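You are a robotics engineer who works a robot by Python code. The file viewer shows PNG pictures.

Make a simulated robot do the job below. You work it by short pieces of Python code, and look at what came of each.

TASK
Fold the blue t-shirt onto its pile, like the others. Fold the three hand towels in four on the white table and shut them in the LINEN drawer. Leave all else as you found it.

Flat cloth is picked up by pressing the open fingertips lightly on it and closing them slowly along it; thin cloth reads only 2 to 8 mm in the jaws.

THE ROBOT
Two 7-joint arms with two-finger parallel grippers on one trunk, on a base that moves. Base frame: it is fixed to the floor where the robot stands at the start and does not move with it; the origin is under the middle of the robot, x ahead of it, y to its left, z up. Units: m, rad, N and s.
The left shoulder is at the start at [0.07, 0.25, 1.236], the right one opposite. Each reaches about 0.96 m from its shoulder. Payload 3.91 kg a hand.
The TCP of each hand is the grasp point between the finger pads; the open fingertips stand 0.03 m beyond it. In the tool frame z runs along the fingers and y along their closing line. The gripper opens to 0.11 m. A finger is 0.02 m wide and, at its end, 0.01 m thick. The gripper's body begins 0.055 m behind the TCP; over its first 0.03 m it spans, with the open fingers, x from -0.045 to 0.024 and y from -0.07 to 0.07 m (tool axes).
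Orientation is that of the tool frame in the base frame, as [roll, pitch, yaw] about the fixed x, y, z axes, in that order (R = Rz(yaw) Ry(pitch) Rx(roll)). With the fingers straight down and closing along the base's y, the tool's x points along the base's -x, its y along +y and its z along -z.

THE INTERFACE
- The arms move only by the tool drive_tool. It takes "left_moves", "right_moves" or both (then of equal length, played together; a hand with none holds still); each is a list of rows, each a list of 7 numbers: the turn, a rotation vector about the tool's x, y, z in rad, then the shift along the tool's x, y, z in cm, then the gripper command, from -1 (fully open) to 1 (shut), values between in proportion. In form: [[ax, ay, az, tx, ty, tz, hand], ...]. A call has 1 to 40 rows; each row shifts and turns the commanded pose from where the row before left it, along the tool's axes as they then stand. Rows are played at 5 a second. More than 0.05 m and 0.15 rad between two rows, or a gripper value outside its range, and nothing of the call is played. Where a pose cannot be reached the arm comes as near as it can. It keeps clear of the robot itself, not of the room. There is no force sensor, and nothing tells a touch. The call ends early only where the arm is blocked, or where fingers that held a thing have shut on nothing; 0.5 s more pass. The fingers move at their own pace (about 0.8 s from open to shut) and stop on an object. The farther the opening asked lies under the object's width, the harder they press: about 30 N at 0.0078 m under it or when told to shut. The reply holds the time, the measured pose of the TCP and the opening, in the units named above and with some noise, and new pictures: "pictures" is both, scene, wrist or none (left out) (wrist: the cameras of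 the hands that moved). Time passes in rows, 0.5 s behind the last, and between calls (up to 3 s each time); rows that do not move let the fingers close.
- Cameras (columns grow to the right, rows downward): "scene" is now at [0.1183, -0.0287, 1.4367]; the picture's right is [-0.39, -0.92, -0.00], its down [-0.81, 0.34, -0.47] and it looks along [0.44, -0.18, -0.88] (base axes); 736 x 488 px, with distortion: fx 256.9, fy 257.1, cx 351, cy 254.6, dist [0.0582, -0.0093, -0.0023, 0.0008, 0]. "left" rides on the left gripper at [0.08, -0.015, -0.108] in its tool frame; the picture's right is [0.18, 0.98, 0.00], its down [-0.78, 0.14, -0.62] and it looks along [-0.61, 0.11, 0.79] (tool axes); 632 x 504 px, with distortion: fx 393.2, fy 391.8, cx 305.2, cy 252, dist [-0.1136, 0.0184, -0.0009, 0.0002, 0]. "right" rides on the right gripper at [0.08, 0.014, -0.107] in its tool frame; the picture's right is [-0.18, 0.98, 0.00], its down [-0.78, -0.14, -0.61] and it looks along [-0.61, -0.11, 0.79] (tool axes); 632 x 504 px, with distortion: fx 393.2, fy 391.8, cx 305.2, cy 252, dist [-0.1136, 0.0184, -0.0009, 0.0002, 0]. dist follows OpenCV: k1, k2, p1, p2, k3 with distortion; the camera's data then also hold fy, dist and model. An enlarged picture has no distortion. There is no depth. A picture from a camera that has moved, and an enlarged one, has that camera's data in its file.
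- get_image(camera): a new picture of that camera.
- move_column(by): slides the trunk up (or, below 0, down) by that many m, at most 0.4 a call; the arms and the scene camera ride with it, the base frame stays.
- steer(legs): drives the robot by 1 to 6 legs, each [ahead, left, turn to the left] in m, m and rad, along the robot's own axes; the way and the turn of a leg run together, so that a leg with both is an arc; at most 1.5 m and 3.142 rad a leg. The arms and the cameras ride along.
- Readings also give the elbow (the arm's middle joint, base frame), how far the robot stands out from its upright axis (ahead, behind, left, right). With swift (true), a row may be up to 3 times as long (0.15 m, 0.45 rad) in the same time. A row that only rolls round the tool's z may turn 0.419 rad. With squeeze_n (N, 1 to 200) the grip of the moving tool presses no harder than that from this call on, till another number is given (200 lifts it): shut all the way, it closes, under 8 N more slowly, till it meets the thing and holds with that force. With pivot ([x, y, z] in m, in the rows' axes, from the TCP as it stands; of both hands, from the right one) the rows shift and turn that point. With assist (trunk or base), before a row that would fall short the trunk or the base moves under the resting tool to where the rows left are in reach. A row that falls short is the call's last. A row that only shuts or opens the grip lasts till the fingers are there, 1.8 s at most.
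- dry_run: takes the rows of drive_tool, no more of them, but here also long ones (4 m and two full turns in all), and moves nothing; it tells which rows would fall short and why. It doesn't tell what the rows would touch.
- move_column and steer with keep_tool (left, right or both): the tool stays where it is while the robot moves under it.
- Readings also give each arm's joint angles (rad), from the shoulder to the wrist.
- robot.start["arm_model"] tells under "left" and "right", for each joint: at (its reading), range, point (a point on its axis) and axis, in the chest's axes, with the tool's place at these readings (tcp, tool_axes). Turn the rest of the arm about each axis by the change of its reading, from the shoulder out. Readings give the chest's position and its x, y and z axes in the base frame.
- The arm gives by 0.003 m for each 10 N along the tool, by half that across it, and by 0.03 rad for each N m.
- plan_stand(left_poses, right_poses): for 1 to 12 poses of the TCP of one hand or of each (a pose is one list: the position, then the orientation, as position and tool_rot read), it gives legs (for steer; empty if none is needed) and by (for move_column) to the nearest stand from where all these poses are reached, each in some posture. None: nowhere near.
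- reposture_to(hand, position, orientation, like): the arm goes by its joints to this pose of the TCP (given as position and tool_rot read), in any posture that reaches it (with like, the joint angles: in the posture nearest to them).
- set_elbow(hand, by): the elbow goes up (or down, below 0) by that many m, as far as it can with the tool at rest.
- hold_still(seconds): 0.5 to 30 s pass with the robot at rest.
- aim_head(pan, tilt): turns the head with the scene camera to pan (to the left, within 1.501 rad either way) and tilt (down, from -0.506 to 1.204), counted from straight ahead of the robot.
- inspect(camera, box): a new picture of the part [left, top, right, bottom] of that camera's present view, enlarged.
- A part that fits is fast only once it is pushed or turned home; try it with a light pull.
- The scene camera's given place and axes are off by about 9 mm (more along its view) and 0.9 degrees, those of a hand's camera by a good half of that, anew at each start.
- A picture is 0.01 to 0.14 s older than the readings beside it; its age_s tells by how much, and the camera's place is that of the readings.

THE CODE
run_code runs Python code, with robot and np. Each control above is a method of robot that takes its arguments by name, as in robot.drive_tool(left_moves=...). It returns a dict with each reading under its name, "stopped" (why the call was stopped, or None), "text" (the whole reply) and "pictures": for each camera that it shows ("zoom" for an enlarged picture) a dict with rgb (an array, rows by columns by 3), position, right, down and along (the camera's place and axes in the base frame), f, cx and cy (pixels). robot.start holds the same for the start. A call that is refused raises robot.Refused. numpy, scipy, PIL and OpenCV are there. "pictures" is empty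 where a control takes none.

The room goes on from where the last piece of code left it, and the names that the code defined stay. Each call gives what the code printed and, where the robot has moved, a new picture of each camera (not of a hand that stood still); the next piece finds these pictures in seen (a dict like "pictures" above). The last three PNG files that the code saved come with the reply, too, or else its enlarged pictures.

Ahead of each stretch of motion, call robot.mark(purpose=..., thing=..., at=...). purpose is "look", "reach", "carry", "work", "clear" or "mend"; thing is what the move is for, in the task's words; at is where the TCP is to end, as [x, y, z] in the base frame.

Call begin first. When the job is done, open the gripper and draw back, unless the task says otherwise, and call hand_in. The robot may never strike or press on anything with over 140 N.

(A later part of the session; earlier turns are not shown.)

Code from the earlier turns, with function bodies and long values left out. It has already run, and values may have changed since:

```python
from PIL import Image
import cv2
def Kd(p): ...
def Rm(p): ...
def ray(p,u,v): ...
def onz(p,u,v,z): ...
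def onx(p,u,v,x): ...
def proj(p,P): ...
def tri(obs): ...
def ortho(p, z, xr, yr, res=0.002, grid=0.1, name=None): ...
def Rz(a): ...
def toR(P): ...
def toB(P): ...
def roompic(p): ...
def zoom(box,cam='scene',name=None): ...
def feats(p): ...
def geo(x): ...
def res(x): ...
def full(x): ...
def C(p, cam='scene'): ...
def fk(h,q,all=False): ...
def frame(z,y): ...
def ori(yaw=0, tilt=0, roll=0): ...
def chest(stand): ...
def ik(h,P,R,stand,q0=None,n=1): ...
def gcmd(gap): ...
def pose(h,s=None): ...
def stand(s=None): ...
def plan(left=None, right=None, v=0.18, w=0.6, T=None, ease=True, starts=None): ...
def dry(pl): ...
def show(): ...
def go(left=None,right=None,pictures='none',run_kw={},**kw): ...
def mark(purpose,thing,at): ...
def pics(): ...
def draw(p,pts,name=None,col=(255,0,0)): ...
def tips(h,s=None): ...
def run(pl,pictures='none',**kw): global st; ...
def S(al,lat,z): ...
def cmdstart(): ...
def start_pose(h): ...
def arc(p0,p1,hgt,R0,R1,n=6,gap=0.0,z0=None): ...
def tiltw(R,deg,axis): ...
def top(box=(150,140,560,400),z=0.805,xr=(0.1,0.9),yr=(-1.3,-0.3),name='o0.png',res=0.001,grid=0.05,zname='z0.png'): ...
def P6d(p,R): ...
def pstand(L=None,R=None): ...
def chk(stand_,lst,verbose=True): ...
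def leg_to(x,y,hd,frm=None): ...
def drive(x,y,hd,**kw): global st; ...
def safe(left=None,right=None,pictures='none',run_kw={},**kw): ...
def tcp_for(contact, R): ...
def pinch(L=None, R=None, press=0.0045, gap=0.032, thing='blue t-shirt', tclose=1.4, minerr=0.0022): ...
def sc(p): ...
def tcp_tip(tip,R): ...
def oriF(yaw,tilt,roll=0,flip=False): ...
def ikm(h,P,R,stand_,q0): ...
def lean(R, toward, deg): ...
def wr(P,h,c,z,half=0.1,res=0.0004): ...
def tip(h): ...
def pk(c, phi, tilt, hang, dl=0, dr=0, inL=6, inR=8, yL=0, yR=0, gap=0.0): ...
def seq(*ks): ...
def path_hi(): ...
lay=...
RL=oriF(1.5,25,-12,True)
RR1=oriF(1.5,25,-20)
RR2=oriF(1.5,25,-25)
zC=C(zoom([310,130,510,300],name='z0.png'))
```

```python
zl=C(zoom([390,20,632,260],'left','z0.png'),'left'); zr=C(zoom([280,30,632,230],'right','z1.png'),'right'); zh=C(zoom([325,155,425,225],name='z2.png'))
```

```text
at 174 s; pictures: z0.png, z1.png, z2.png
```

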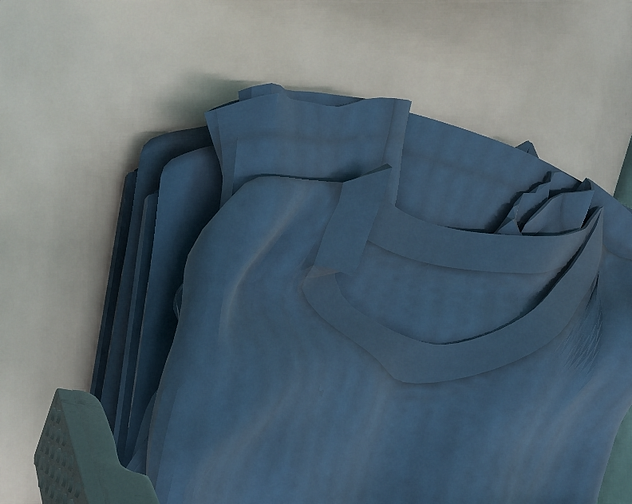

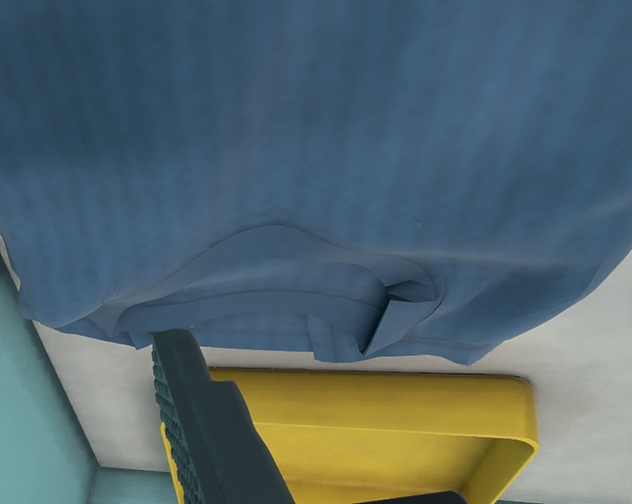

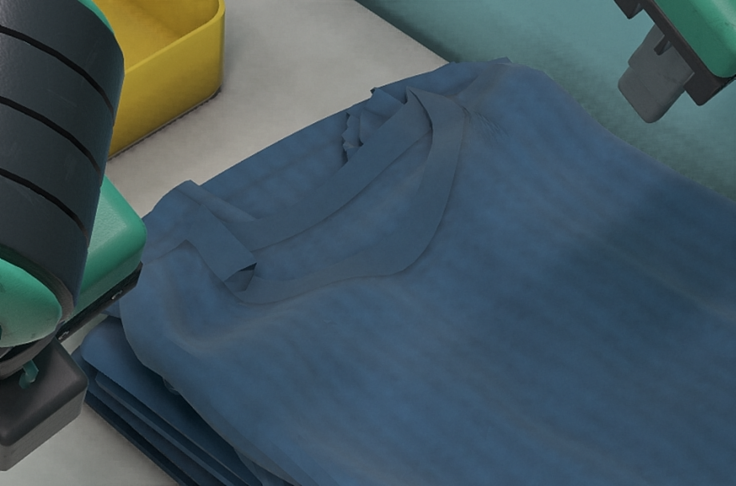

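```python
print('shirt top',tri([(zl,400,380),(zh,400,273),(zr,275,225)]))
mark('reach','hand towels',(0.40,-0.54,1.0))
drive(-0.16,-0.60,0.0); show()
zT=C(zoom([215,165,395,385],name='z0.png'))
```

```text
shirt top (array([ 0.4522, -1.3762,  0.8533]), [0.0021361249014597732, 0.0019435886570568493, 0.00019938622097845303])
stopped None stand [-0.161 -0.602  0.001  1.236]
left [ 0.397  -0.5244  0.9952] z [ 0.44  0.13 -0.89] y [ 0.61 -0.77  0.19] gap 0.0504 q [1.841, 0.391, -2.068, 2.009, 1.152, -1.285, -0.698] elb [ 0.28 -0.22  1.33]
right [ 0.5374 -0.7952  1.0246] z [ 0.52  0.03 -0.85] y [-0.55  0.78 -0.31] gap 0.0504 q [1.012, 0.597, -0.911, 1.74, 0.744, -1.55, 0.148] elb [ 0.2  -1.06  1.07]
stand [-0.161 -0.602  0.001  1.236] t 176.5 out [0.74, 0.29, 0.46, 0.55]
at 177 s; pictures: scene, right, left, z0.png
```

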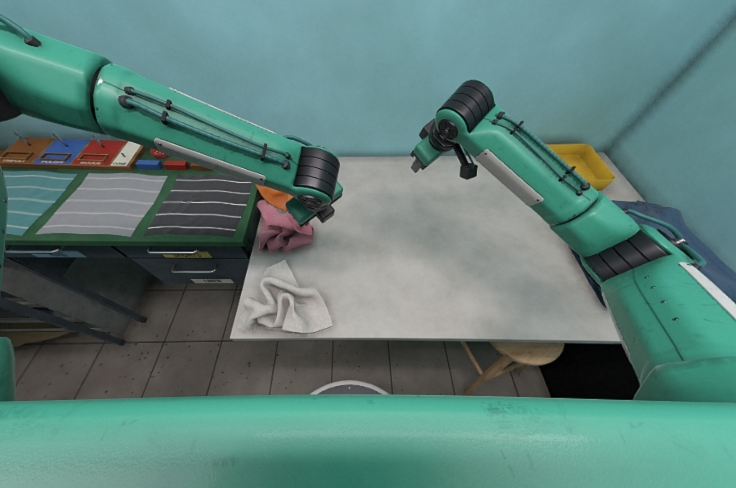

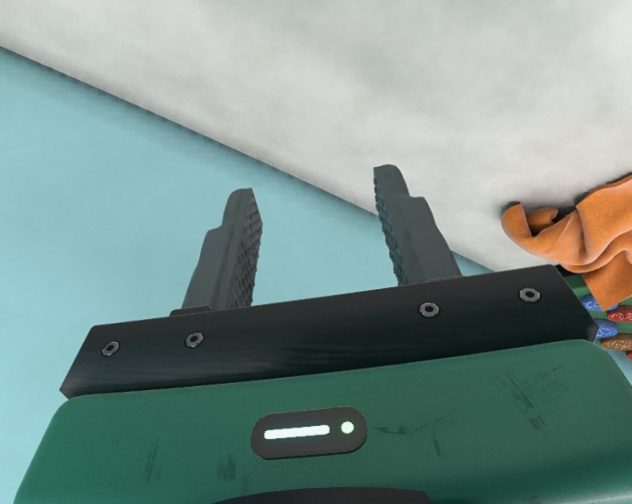

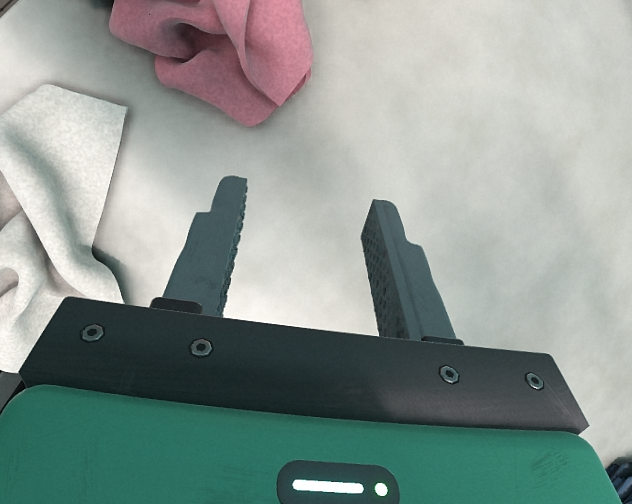

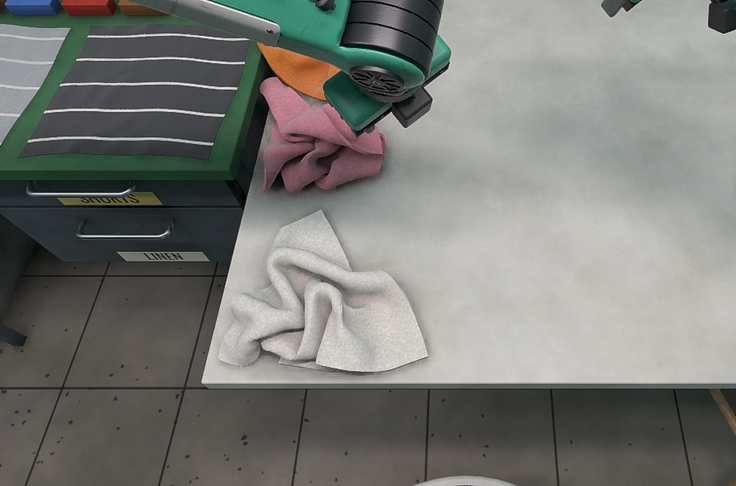

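```python
zW=C(zoom([230,252,345,345],name='z0.png'))
def enh(im,lo=None,hi=None):
    g=cv2.cvtColor(np.ascontiguousarray(im),cv2.COLOR_RGB2LAB); g[...,0]=cv2.createCLAHE(3.0,(4,4)).apply(g[...,0]); return cv2.cvtColor(g,cv2.COLOR_LAB2RGB)
Image.fromarray(enh(ortho(zW,0.805,(0.13,0.42),(-0.62,-0.28),res=0.0004,grid=0.02))).save('o0.png')
Image.fromarray(enh(zW['rgb'])).resize((1104,729),Image.LANCZOS).save('z0.png')
```

```text
at 177 s; pictures: o0.png, z0.png
```

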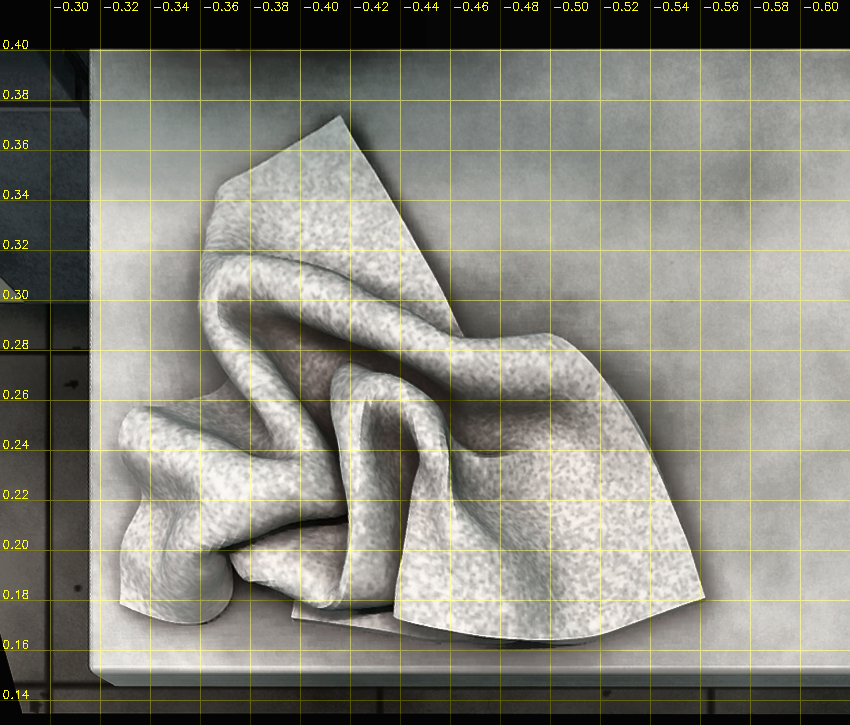

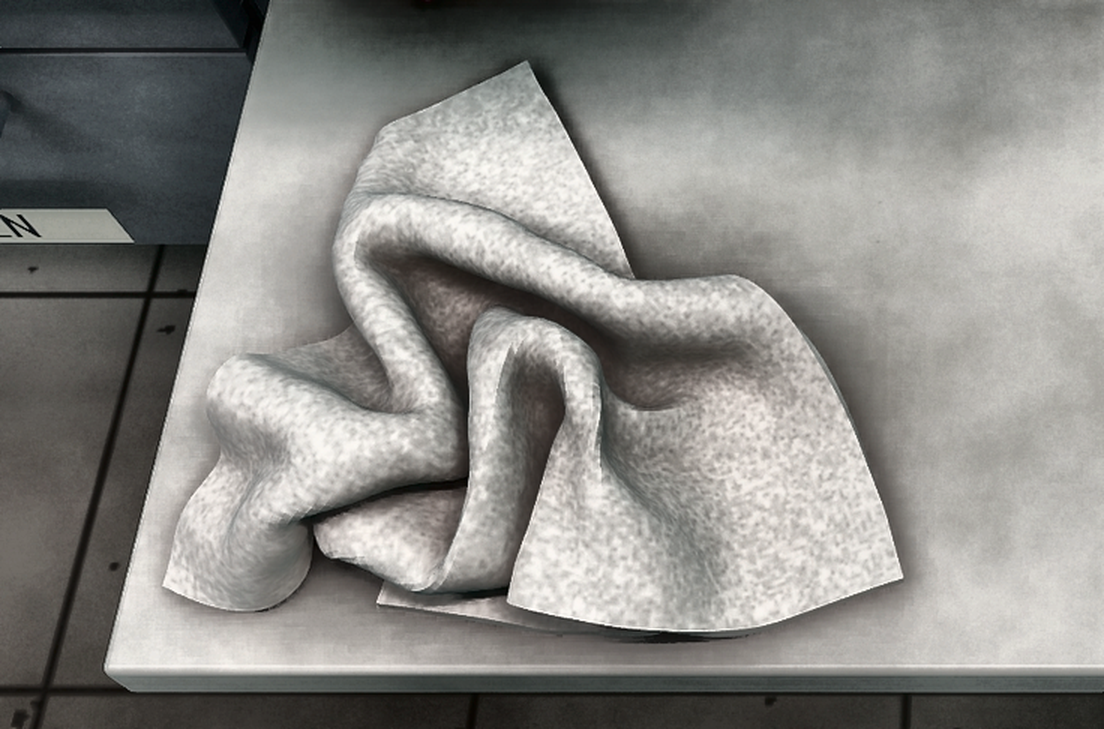

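```python
RA=ori(-151); RB=ori(25)
cA=np.array([0.353,-0.408,0.803]); cB=np.array([0.205,-0.532,0.801])
mark('reach','white hand towel',cA+[0,0,0.03])
safe(left=[((0.375,-0.45,0.95),lean(RA,(1,0,0),8),0.04),(cA+[0,0,0.09],RA,0.04)],right=[((0.33,-0.68,0.97),lean(RB,(1,0,0),10),0.04),(cB+[0,0,0.095],RB,0.04)])
show()
P16=pics()
Image.fromarray(np.hstack([enh(wr(P16,'left',cA,0.805,0.08,0.0003)),enh(wr(P16,'right',cB,0.803,0.08,0.0003))])).save('o0.png')
Image.fromarray(np.hstack([enh(P16['left']['rgb']),enh(P16['right']['rgb'])])).save('o1.png')
```

```text
15 rows: every row is in reach
left rows 15 at [ 0.3518 -0.4061  0.8926] err mm [-1.2  1.9 -0.4] rot 0.009 gap 0.0393
right rows 15 at [ 0.204  -0.5303  0.8963] err mm [-1.   1.7  0.3] rot 0.007 gap 0.0403
left [ 0.3518 -0.4061  0.8926] z [ 0.01 -0.01 -1.  ] y [ 0.48 -0.87  0.01] gap 0.0393 q [1.693, 0.709, -2.15, 1.957, 1.454, -1.066, -1.381] elb [ 0.23 -0.1   1.26]
right [ 0.204  -0.5303  0.8963] z [ 0.01 -0.   -1.  ] y [-0.42  0.91 -0.  ] gap 0.0403 q [1.047, 0.154, -1.527, 1.983, 1.066, -1.735, 1.339] elb [ 0.26 -0.89  1.04]
stand [-0.161 -0.603  0.     1.236] t 180.1 out [0.6, 0.29, 0.58, 0.36]
at 180 s; pictures: scene, right, left, o0.png, o1.png
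```

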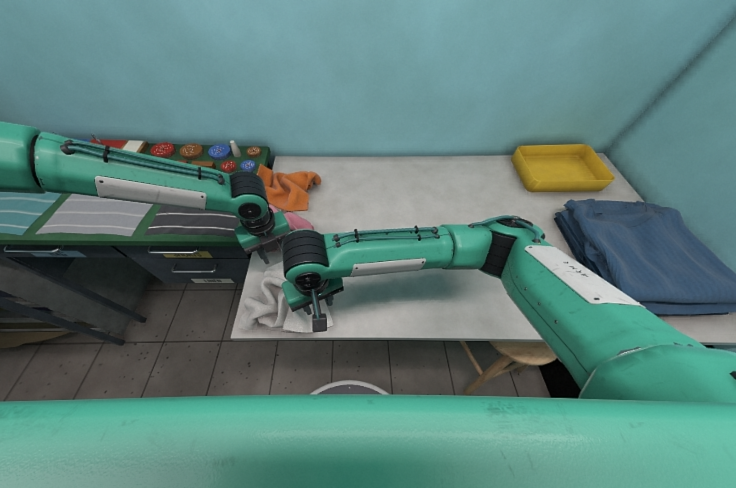

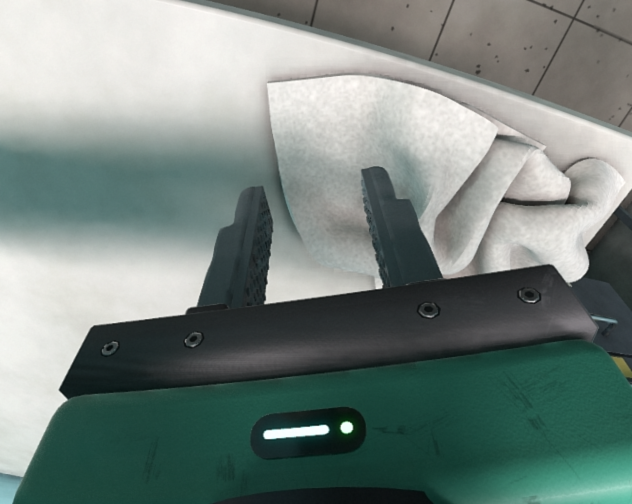

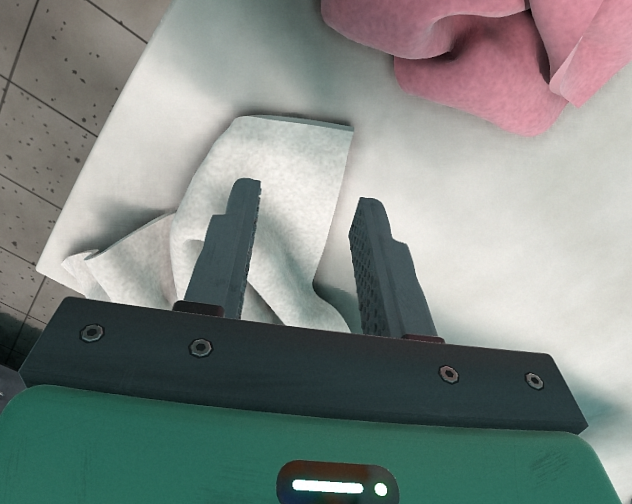

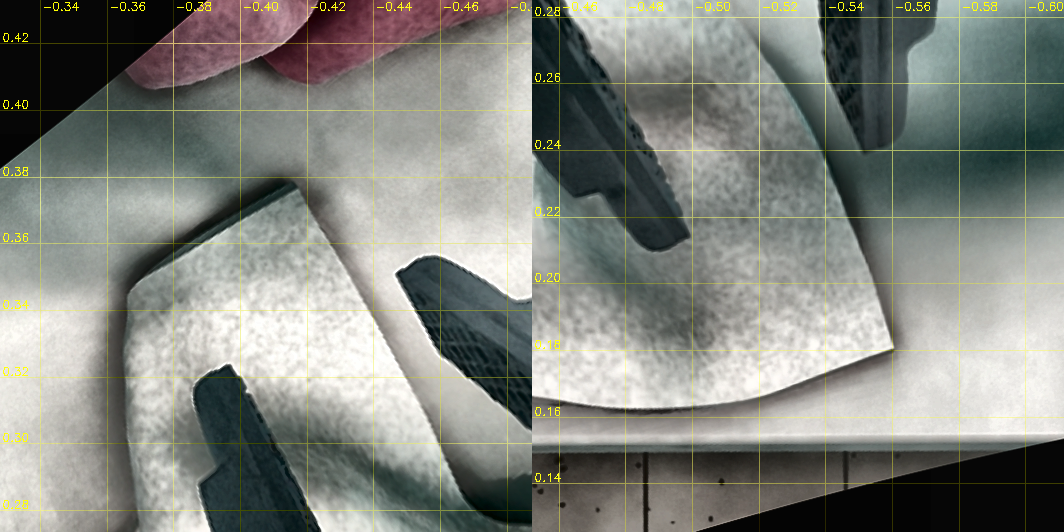

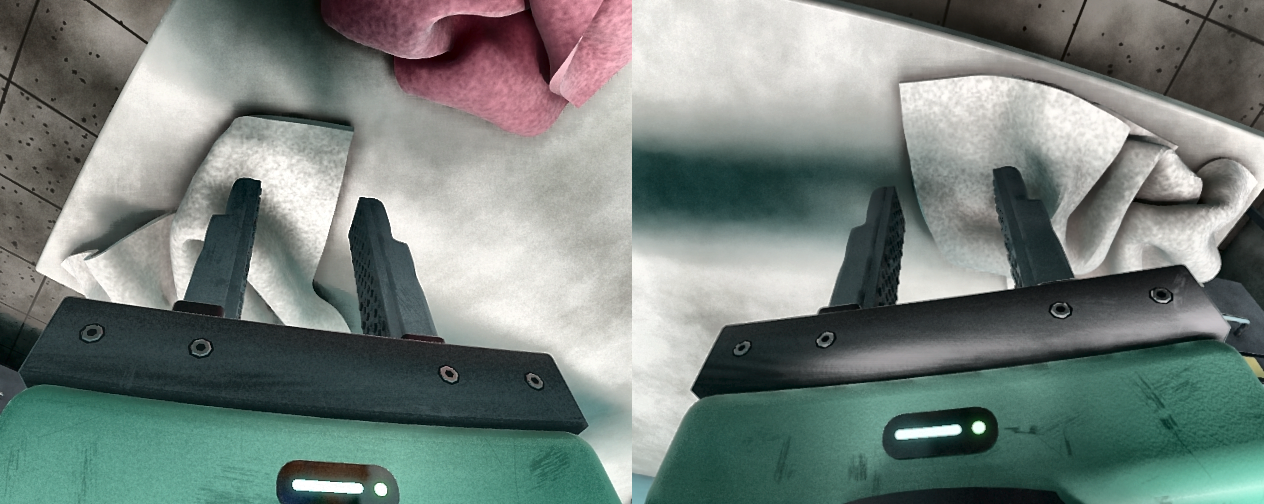

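```python
ZTAB={'left':0.8012,'right':0.7985}
def n3(v): v=np.r_[np.array(v,float)[:2],0]; return v/np.linalg.norm(v)
def edge_pinch(h,pt,n,camside,bite=0.036,out=0.003,ln=6,tilt=None,z=None):
    # pt: point on the edge; n: inward normal; camside: rough horizontal direction of the hand camera
    n=n3(n); R=frame([0,0,-1],n)
    if R[:,0]@n3(camside)<0: R=frame([0,0,-1],-n)
    R=lean(R,n,ln)
    if tilt is not None: R=lean(R,tilt[0],tilt[1])
    gap=bite+out; c=np.r_[pt[:2],0]+n*(bite-out)/2; c[2]=(z or ZTAB[h])+(gap/2+0.005)*np.sin(np.radians(ln))
    return dict(c=c,R=R,n=n,gap=gap,ln=ln)
def approach(G,h=0.022): return tcp_for(G['c'],G['R'])+[0,0,h]
def grab(thing,press=0.0045,tclose=1.5,via=None,v=0.09,keep=0.8,**G):
    g={h:tcp_for(k['c'],k['R'])-[0,0,press] for h,k in G.items()}
    mark('reach',thing,list(g.values())[0])
    safe(**{h:list((via or {}).get(h,[]))+[(g[h]+[0,0,0.025],k['R'],k['gap']),(g[h],None,k['gap'])] for h,k in G.items()},v=v)
    e={h:pose(h)[0][2]-g[h][2] for h in G}
    ex={h:float(np.clip(press-e[h],-0.006,0.004)) for h in G}
    mark('work',thing,list(g.values())[0])
    go(**{h:[(g[h]-[0,0,ex[h]],None,k['gap']),(g[h]-[0,0,ex[h]+(k['gap']/2-0.004)*np.sin(np.radians(k['ln']))]+k['n']*(k['gap']/2-0.004)*keep,None,0.0),(None,None,0.0)] for h,k in G.items()},T=[0.2,tclose,0.3],ease=False,starts=cmdstart())
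GA=edge_pinch('left',(0.3634,-0.4257),(-0.51,0.86),(1,0.5)); GB=edge_pinch('right',(0.196,-0.5545),(-0.326,0.945),(-1,0))
grab('white hand towel',left=GA,right=GB)
Image.fromarray(np.hstack([enh(zoom([190,90,440,290],'left')['rgb']),enh(zoom([190,90,440,290],'right')['rgb'])])).save('o1.png')
```

```text
7 rows: every row is in reach
left rows 7 at [ 0.3559 -0.4132  0.8354] err mm [-0.7  1.   6.3] rot 0.008 gap 0.0386
right rows 7 at [ 0.1914 -0.5427  0.8302] err mm [-0.2 -0.8  3.8] rot 0.005 gap 0.0398
left rows 10 at [ 0.3504 -0.4052  0.8344] err mm [ 0.1 -1.6  5.1] rot 0.006 gap 0.0044
right rows 10 at [ 0.1879 -0.5324  0.8296] err mm [ 0.3 -2.2  5.5] rot 0.005 gap 0.006
at 185 s; pictures: scene, right, left, o1.png
```

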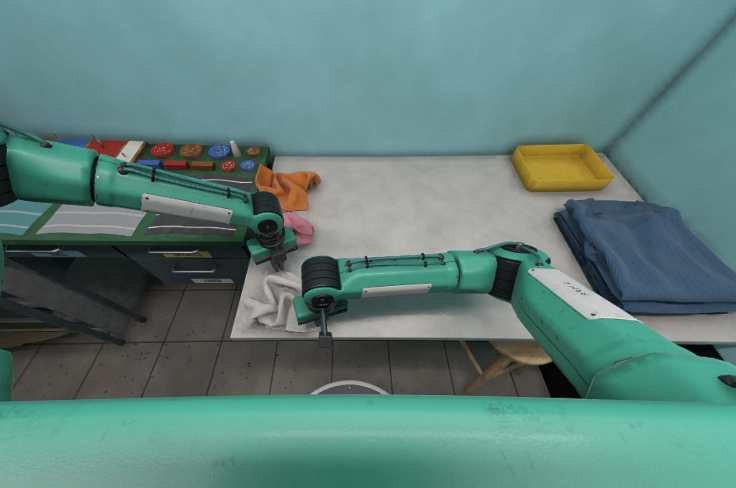

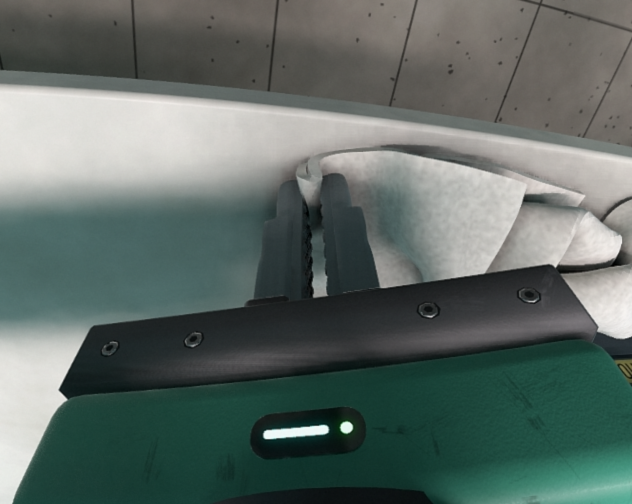

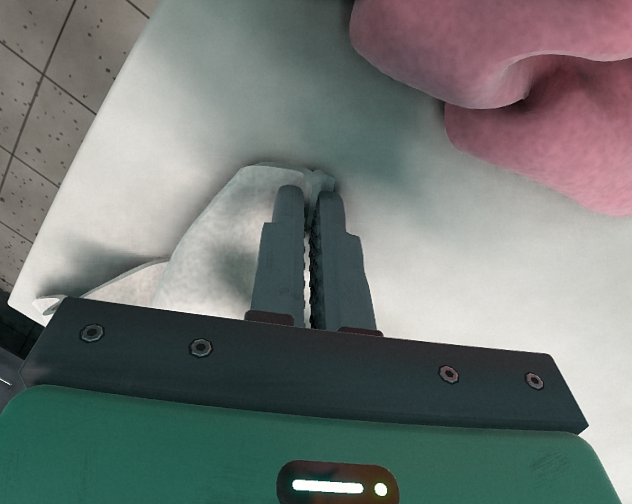

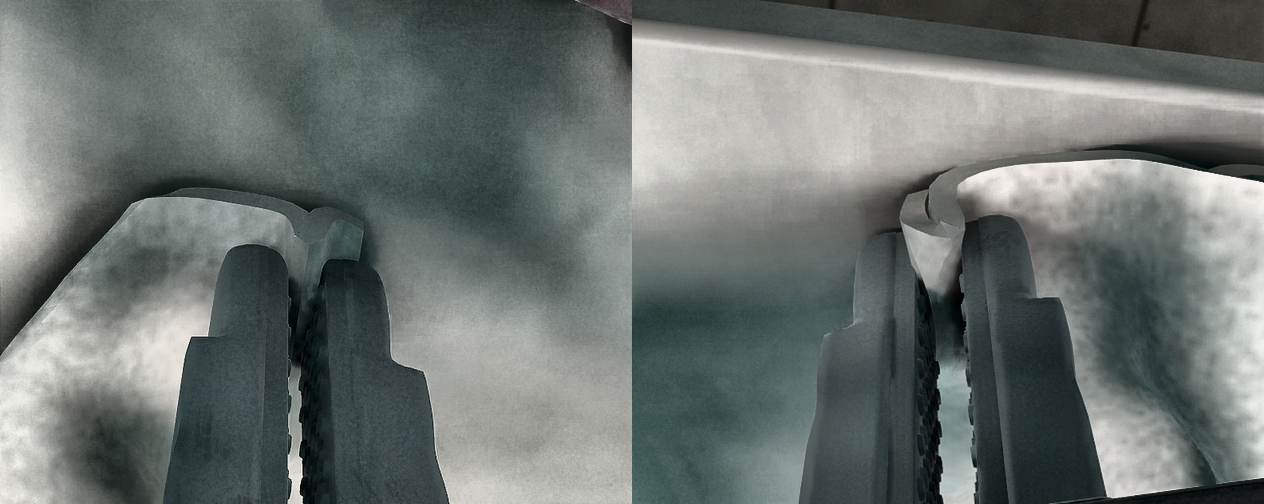

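```python
def tw(c,sep,phi=0,fwd=0,inw=10,gap=0.0,dz=0):
    # both hands on one edge; phi: heading (deg) of the closing axis; cameras on the outer sides
    f=np.array([np.cos(np.radians(phi)),np.sin(np.radians(phi)),0]); l=np.array([-f[1],f[0],0]); c=np.array(c,float)
    RL=lean(lean(ori(phi-90),-l,inw),f,fwd); RR=lean(lean(ori(phi+90),l,inw),f,fwd)
    return (tcp_tip(c+l*sep/2+[0,0,dz],RL),RL,gap),(tcp_tip(c-l*sep/2-[0,0,dz],RR),RR,gap)
print(tip('left'),tip('right'),np.linalg.norm(tip('left')-tip('right')))
mark('carry','white hand towel',(0.50,-0.59,1.16))
safe(**seq(tw((0.285,-0.485,0.90),0.205,-52,0,0),tw((0.36,-0.56,1.03),0.21,-35,8,8),tw((0.48,-0.70,1.14),0.225,0,22,15)),v=0.16)
show()
zT=C(zoom([270,110,520,330],name='z0.png'))
```

```text
[ 0.3489 -0.4026  0.8045] [ 0.1868 -0.5293  0.7998] 0.20589598493272152
20 rows: every row is in reach
left rows 20 at [ 0.4676 -0.578   1.1669] err mm [-1.6  1.7  0. ] rot 0.002 gap 0.0039
right rows 20 at [ 0.4717 -0.8204  1.1653] err mm [ 2.6 -0.2 -1.6] rot 0.007 gap 0.0046
left [ 0.4676 -0.578   1.1669] z [ 0.36 -0.26 -0.89] y [ 0.93 -0.    0.38] gap 0.0039 q [1.993, 0.466, -1.843, 1.756, 1.635, -1.061, -0.312] elb [ 0.25 -0.19  1.38]
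right [ 0.4717 -0.8204  1.1653] z [ 0.36  0.26 -0.9 ] y [-0.93 -0.   -0.37] gap 0.0046 q [1.459, 0.862, -1.155, 1.841, 1.44, -1.471, -0.682] elb [ 0.18 -1.14  1.22]
stand [-0.161 -0.603  0.     1.237] t 190.2 out [0.67, 0.29, 0.49, 0.63]
at 190 s; pictures: scene, right, left, z0.png
```

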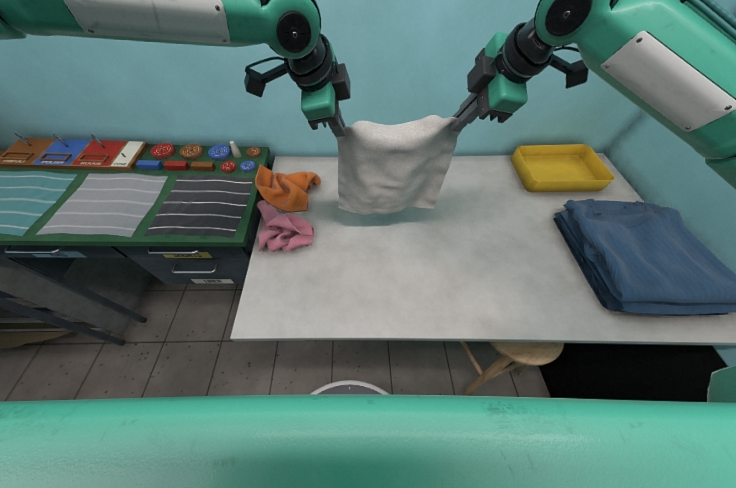

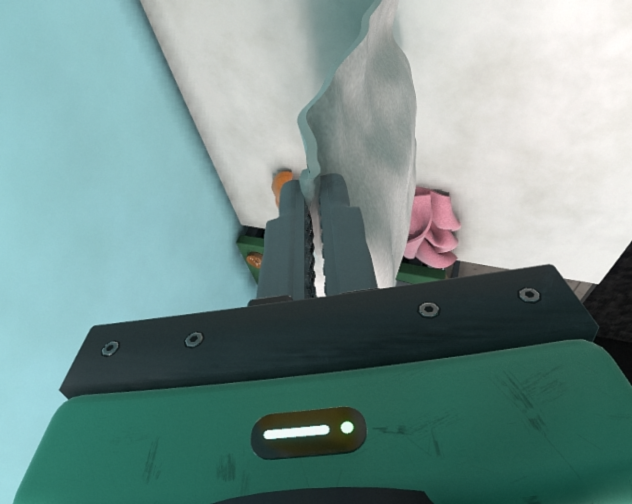

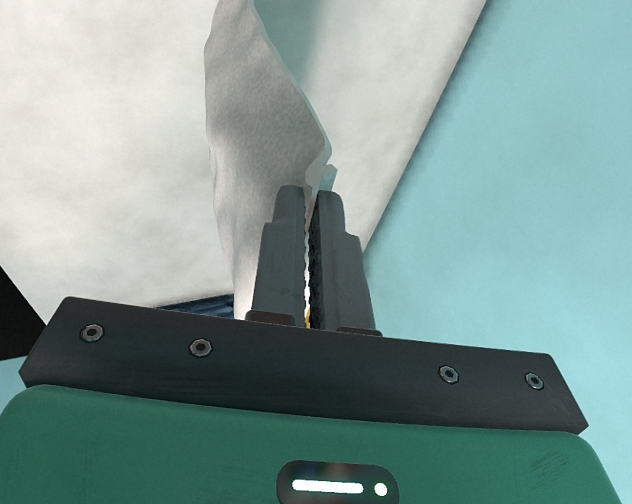

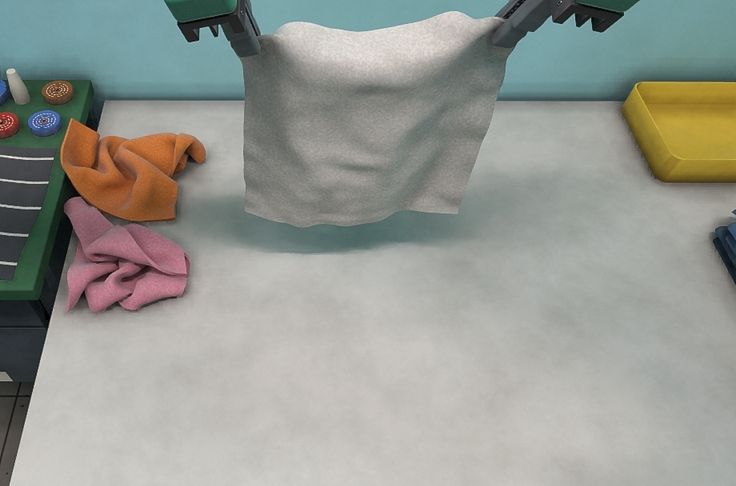

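```python
for x in (0.48,0.50,0.52,0.54,0.56): a=onx(zT,245,211,x); b=onx(zT,458,213,x); print(x,a,b,np.linalg.norm(a-b))
PL=C(seen['left'],'left'); PR=C(seen['right'],'right')
# side edges: nearest approach of wrist rays to the head camera's edge line
print(tri([(zT,243,110),(PL,331,152)]))
for p,uv,y in ((PL,(253,5),-0.567),(PL,(300,85),-0.567),(PR,(378,3),-0.84),(PR,(335,70),-0.84)):
    o,r=ray(p,*uv); print(o+r*(y-o[1])/r[1])
```

```text
0.48 [ 0.48  -0.573  0.913] [ 0.48   -0.8383  0.9097] 0.2652403696418763
0.5 [ 0.5    -0.5717  0.8918] [ 0.5    -0.8476  0.8884] 0.27584910984134436
0.52 [ 0.52   -0.5704  0.8707] [ 0.52   -0.8569  0.8671] 0.28645785004081237
0.54 [ 0.54   -0.5691  0.8495] [ 0.54   -0.8662  0.8458] 0.2970665902402805
0.56 [ 0.56   -0.5678  0.8283] [ 0.56   -0.8755  0.8245] 0.30767533043974843
(array([ 0.4961, -0.5866,  1.0772]), [0.024647402028123763, 0.02464740202812371])
[ 0.4936 -0.567   0.9865]
[ 0.4931 -0.567   1.079 ]
[ 0.4808 -0.84    1.0183]
[ 0.4843 -0.84    1.0893]
at 190 s; pictures: none, as the robot has not moved
```

```python
mark('work','white hand towel',(0.38,-0.58,0.89))
YC=-0.70
safe(**seq(tw((0.585,YC,1.10),0.236,0,22,10),tw((0.60,YC,1.055),0.238,0,20,8),tw((0.55,YC,1.01),0.238,0,18,6),tw((0.47,YC,0.94),0.238,0,16,5),tw((0.375,YC,0.86),0.238,0,15,4)),v=0.14)
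def look(box=(270,170,480,340),z=0.805,xr=(0.25,0.72),yr=(-0.95,-0.45),res=0.0006,grid=0.025,e=True):
    zz=C(zoom(box)); im=ortho(zz,z,xr,yr,res=res,grid=grid); Image.fromarray(enh(im) if e else im).save('o0.png'); return zz
zT=look()
```

```text
19 rows: every row is in reach
left rows 19 at [ 0.3662 -0.5783  0.8888] err mm [-1.1  0.6 -0.1] rot 0.005 gap 0.0037
right rows 19 at [ 0.3682 -0.8215  0.8881] err mm [ 0.9 -0.4 -0.8] rot 0.007 gap 0.0046
at 195 s; pictures: scene, right, left, o0.png
```

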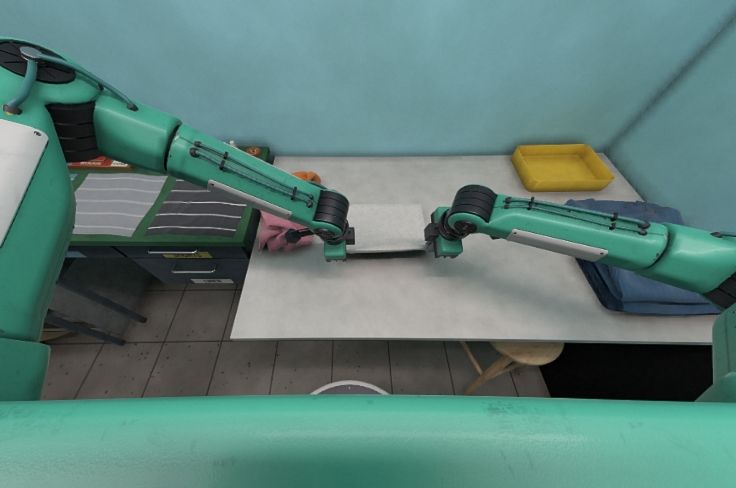

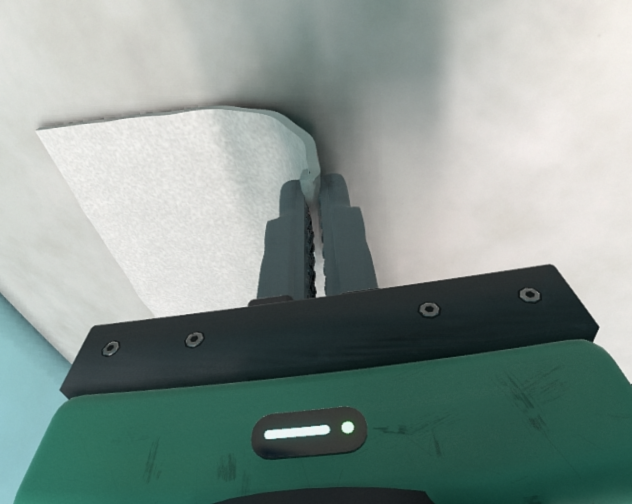

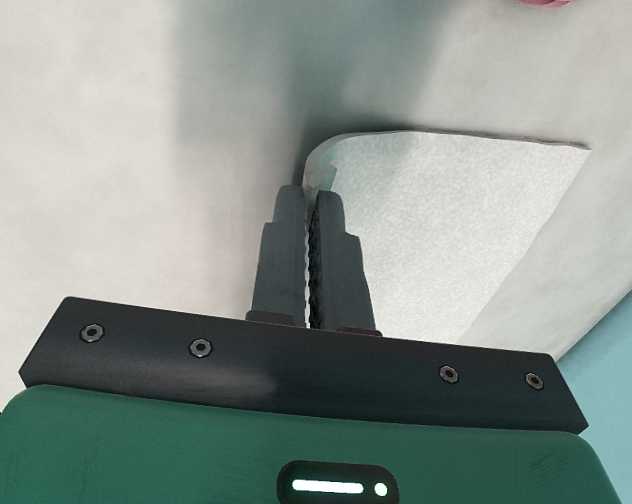

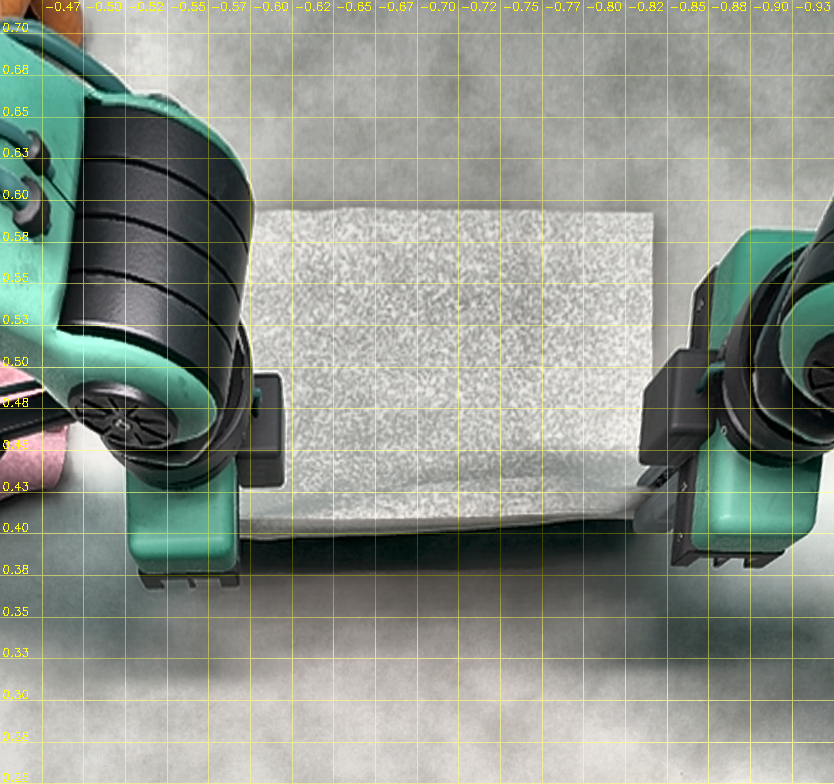

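```python
PL=C(seen['left'],'left'); PR=C(seen['right'],'right')
fL=onz(PL,591,150,0.806); fR=onz(PR,37,130,0.803); print(fL,fR)
print('held corners', [ (lambda o,r,z: o+r*(z-o[2])/r[2])(*ray(p,*uv),0.86) for p,uv in ((PL,(335,167)),(PR,(305,172)))])
```

```text
[ 0.5956 -0.5688  0.806 ] [ 0.578  -0.8382  0.803 ]
held corners [array([ 0.3816, -0.5595,  0.86  ]), array([ 0.3765, -0.8315,  0.86  ])]
at 195 s; pictures: none, as the robot has not moved
```

```python
YC=-0.705
mark('work','white hand towel',(0.55,-0.585,0.845))
safe(**seq(tw((0.44,YC+0.003,0.895),0.238,0,13,4),tw((0.515,YC,0.872),0.238,0,12,4),tw((0.558,YC,0.82),0.238,0,12,3)),v=0.11)
P17=pics()
Image.fromarray(np.hstack([enh(zoom([160,60,470,300],'left')['rgb']),enh(zoom([160,60,470,300],'right')['rgb'])])).save('o1.png')
zT=look()
```

```text
13 rows: every row is in reach
left rows 13 at [ 0.552  -0.5838  0.8492] err mm [ 0.2  0.7 -0.1] rot 0.006 gap 0.0037
right rows 13 at [ 0.5514 -0.8249  0.8496] err mm [-0.4  0.7  0.3] rot 0.005 gap 0.0046
at 198 s; pictures: scene, right, left, o1.png, o0.png
```

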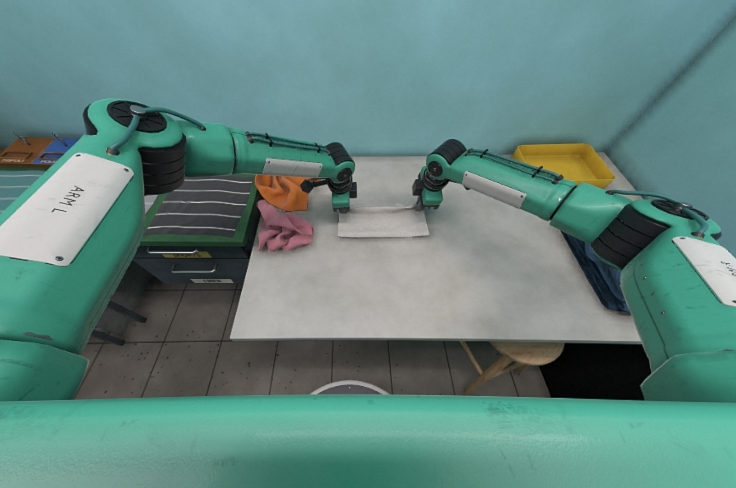

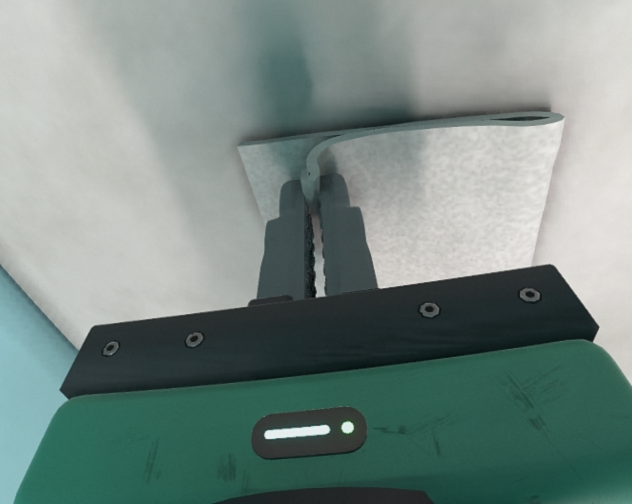

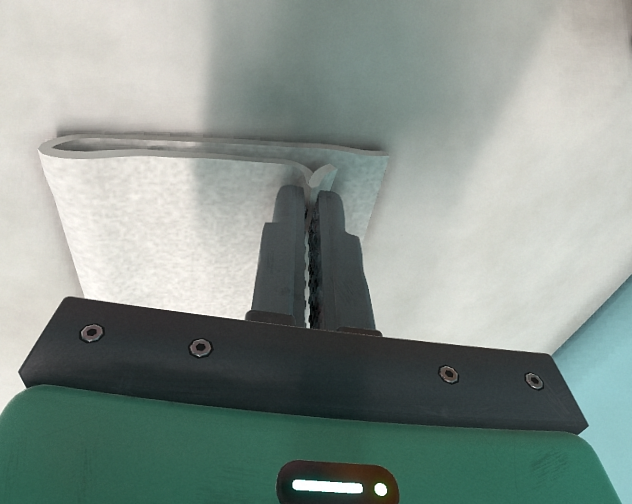

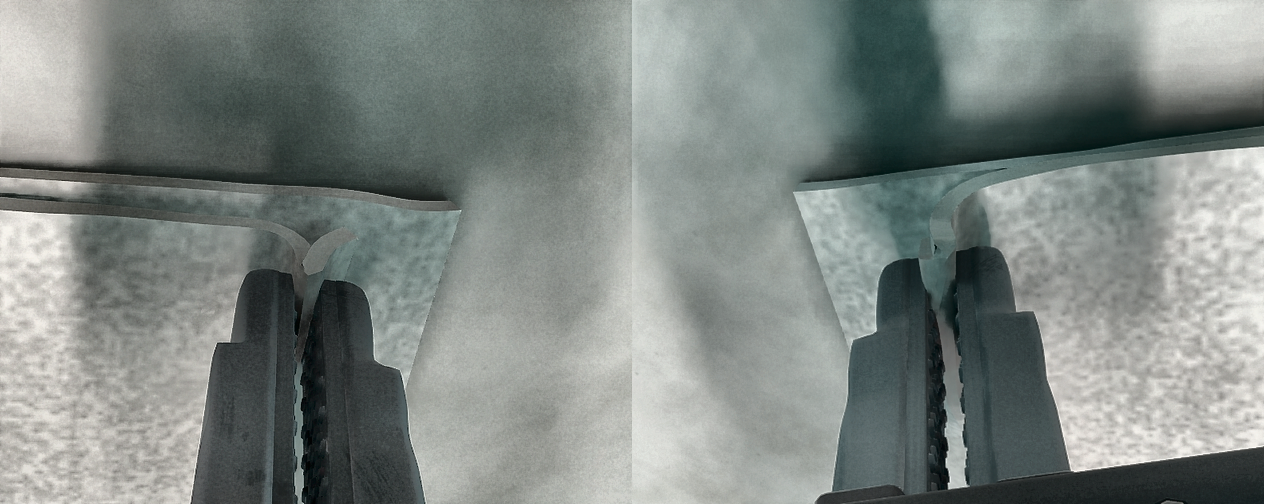

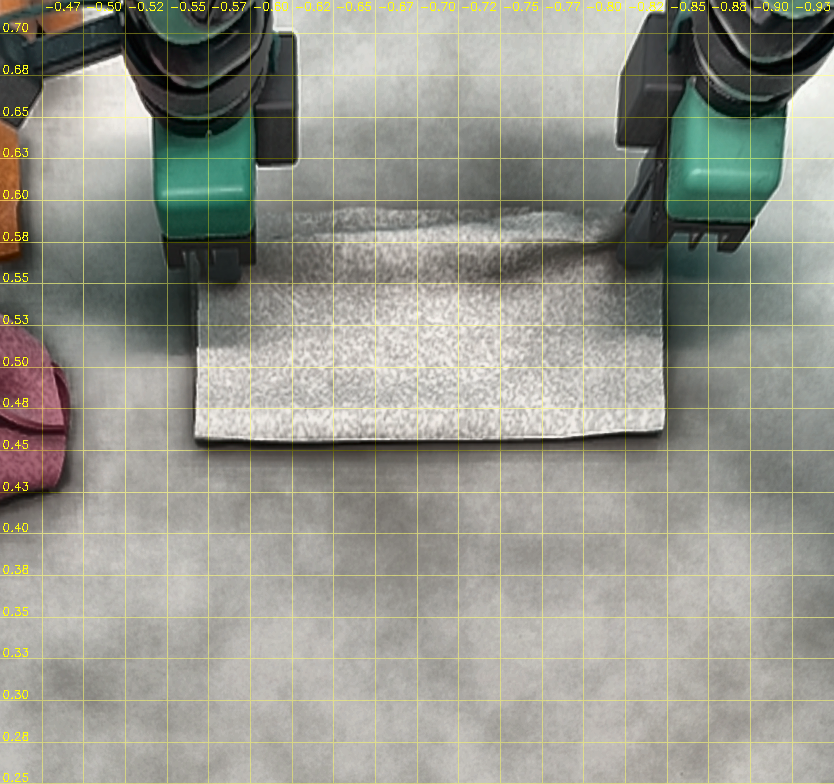

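```python
mark('clear','white hand towel',(0.53,-0.83,0.90))
k1=tw((0.572,YC,0.816),0.238,0,12,3,gap=0.03); k2=tw((0.592,YC,0.822),0.238,0,12,3,gap=0.03); k3=tw((0.59,YC,0.87),0.245,0,12,3,gap=0.035)
GR2=edge_pinch('right',(0.527,-0.846),(0,1),(-1,0),bite=0.033,ln=8,tilt=((1,0,0),10))
safe(left=[k1[0],k2[0],k3[0],((0.46,-0.47,0.98),lean(ori(-70),(1,0,0),12),0.05)],right=[k1[1],k2[1],k3[1],(approach(GR2,0.065),lean(ori(30),(1,0,0),10),GR2['gap'])],T=[0.6,0.4,0.5,1.7])
zT=look()
```

```text
20 rows: every row is in reach
left rows 20 at [ 0.4601 -0.4699  0.9805] err mm [0.1 0.1 0.5] rot 0.003 gap 0.0488
right rows 20 at [ 0.532  -0.8354  0.8978] err mm [ 0.3 -0.2  0.1] rot 0.005 gap 0.0357
at 202 s; pictures: scene, right, left, o0.png
```

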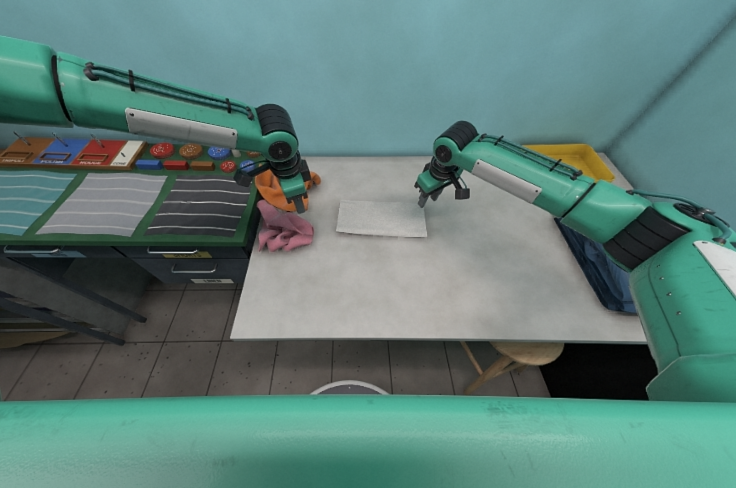

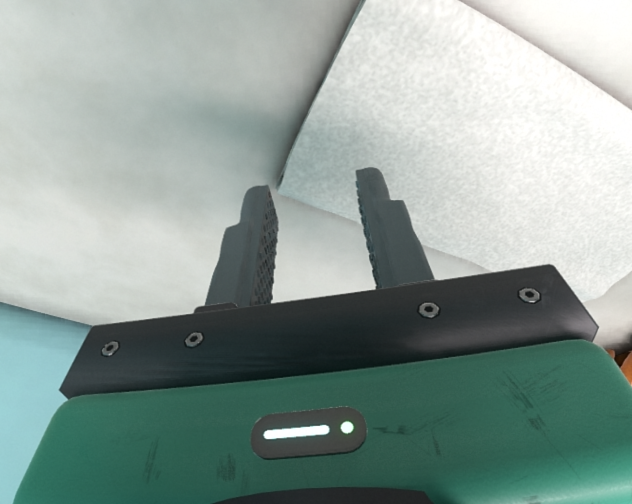

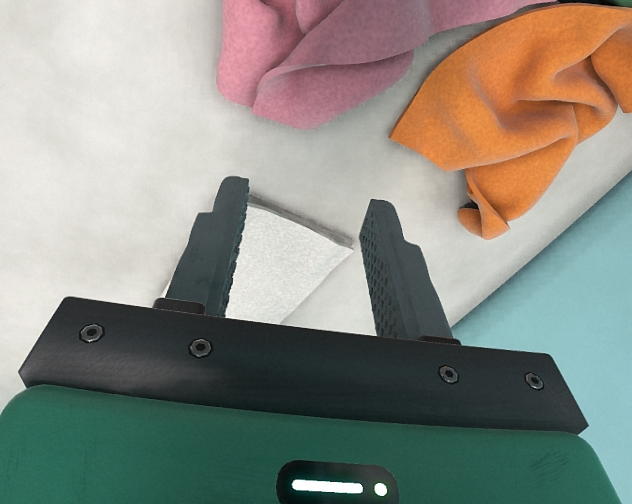

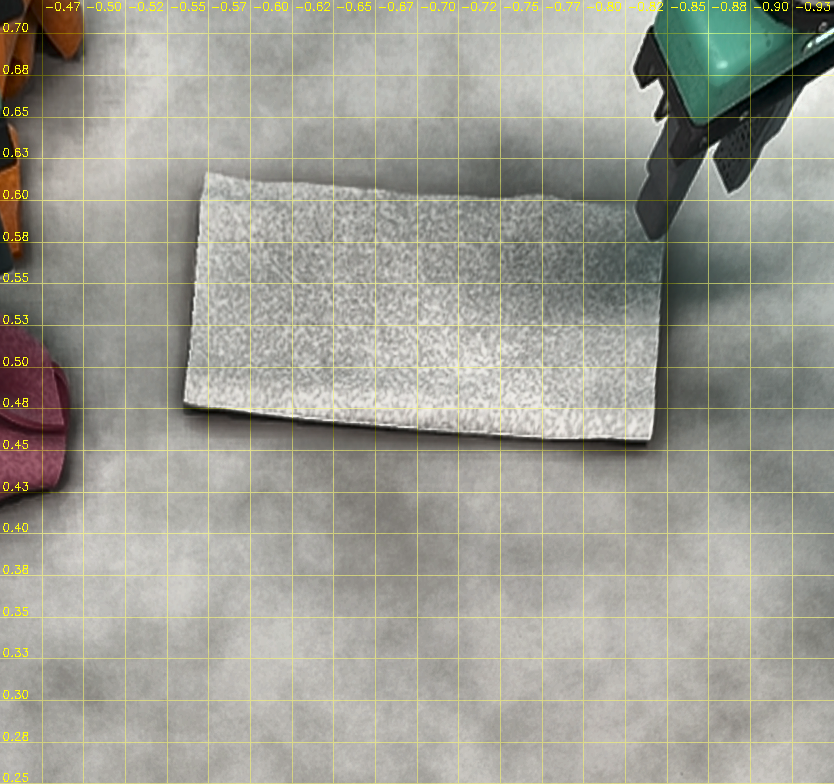

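```python
PR=C(seen['right'],'right'); print(onz(PR,279,189,0.805),onz(PR,362,3,0.805),onz(PR,320,95,0.805))
n=n3((0.075,0.997))
GR2=edge_pinch('right',(0.525,-0.845),n,(-1,0),bite=0.034,out=0.005,ln=9,tilt=((1,-0.075,0),8))
grab('white hand towel',right=GR2)
Image.fromarray(enh(zoom([160,60,470,300],'right')['rgb'])).save('o1.png')
```

```text
[ 0.5881 -0.8421  0.805 ] [ 0.4763 -0.8386  0.805 ] [ 0.5228 -0.8403  0.805 ]
9 rows: every row is in reach
right rows 9 at [ 0.5316 -0.835   0.8309] err mm [0.1 0.6 2.3] rot 0.004 gap 0.0386
right rows 10 at [ 0.5334 -0.8238  0.8301] err mm [ 1.  -0.5  6.1] rot 0.011 gap 0.009
at 207 s; pictures: scene, right, o1.png
```

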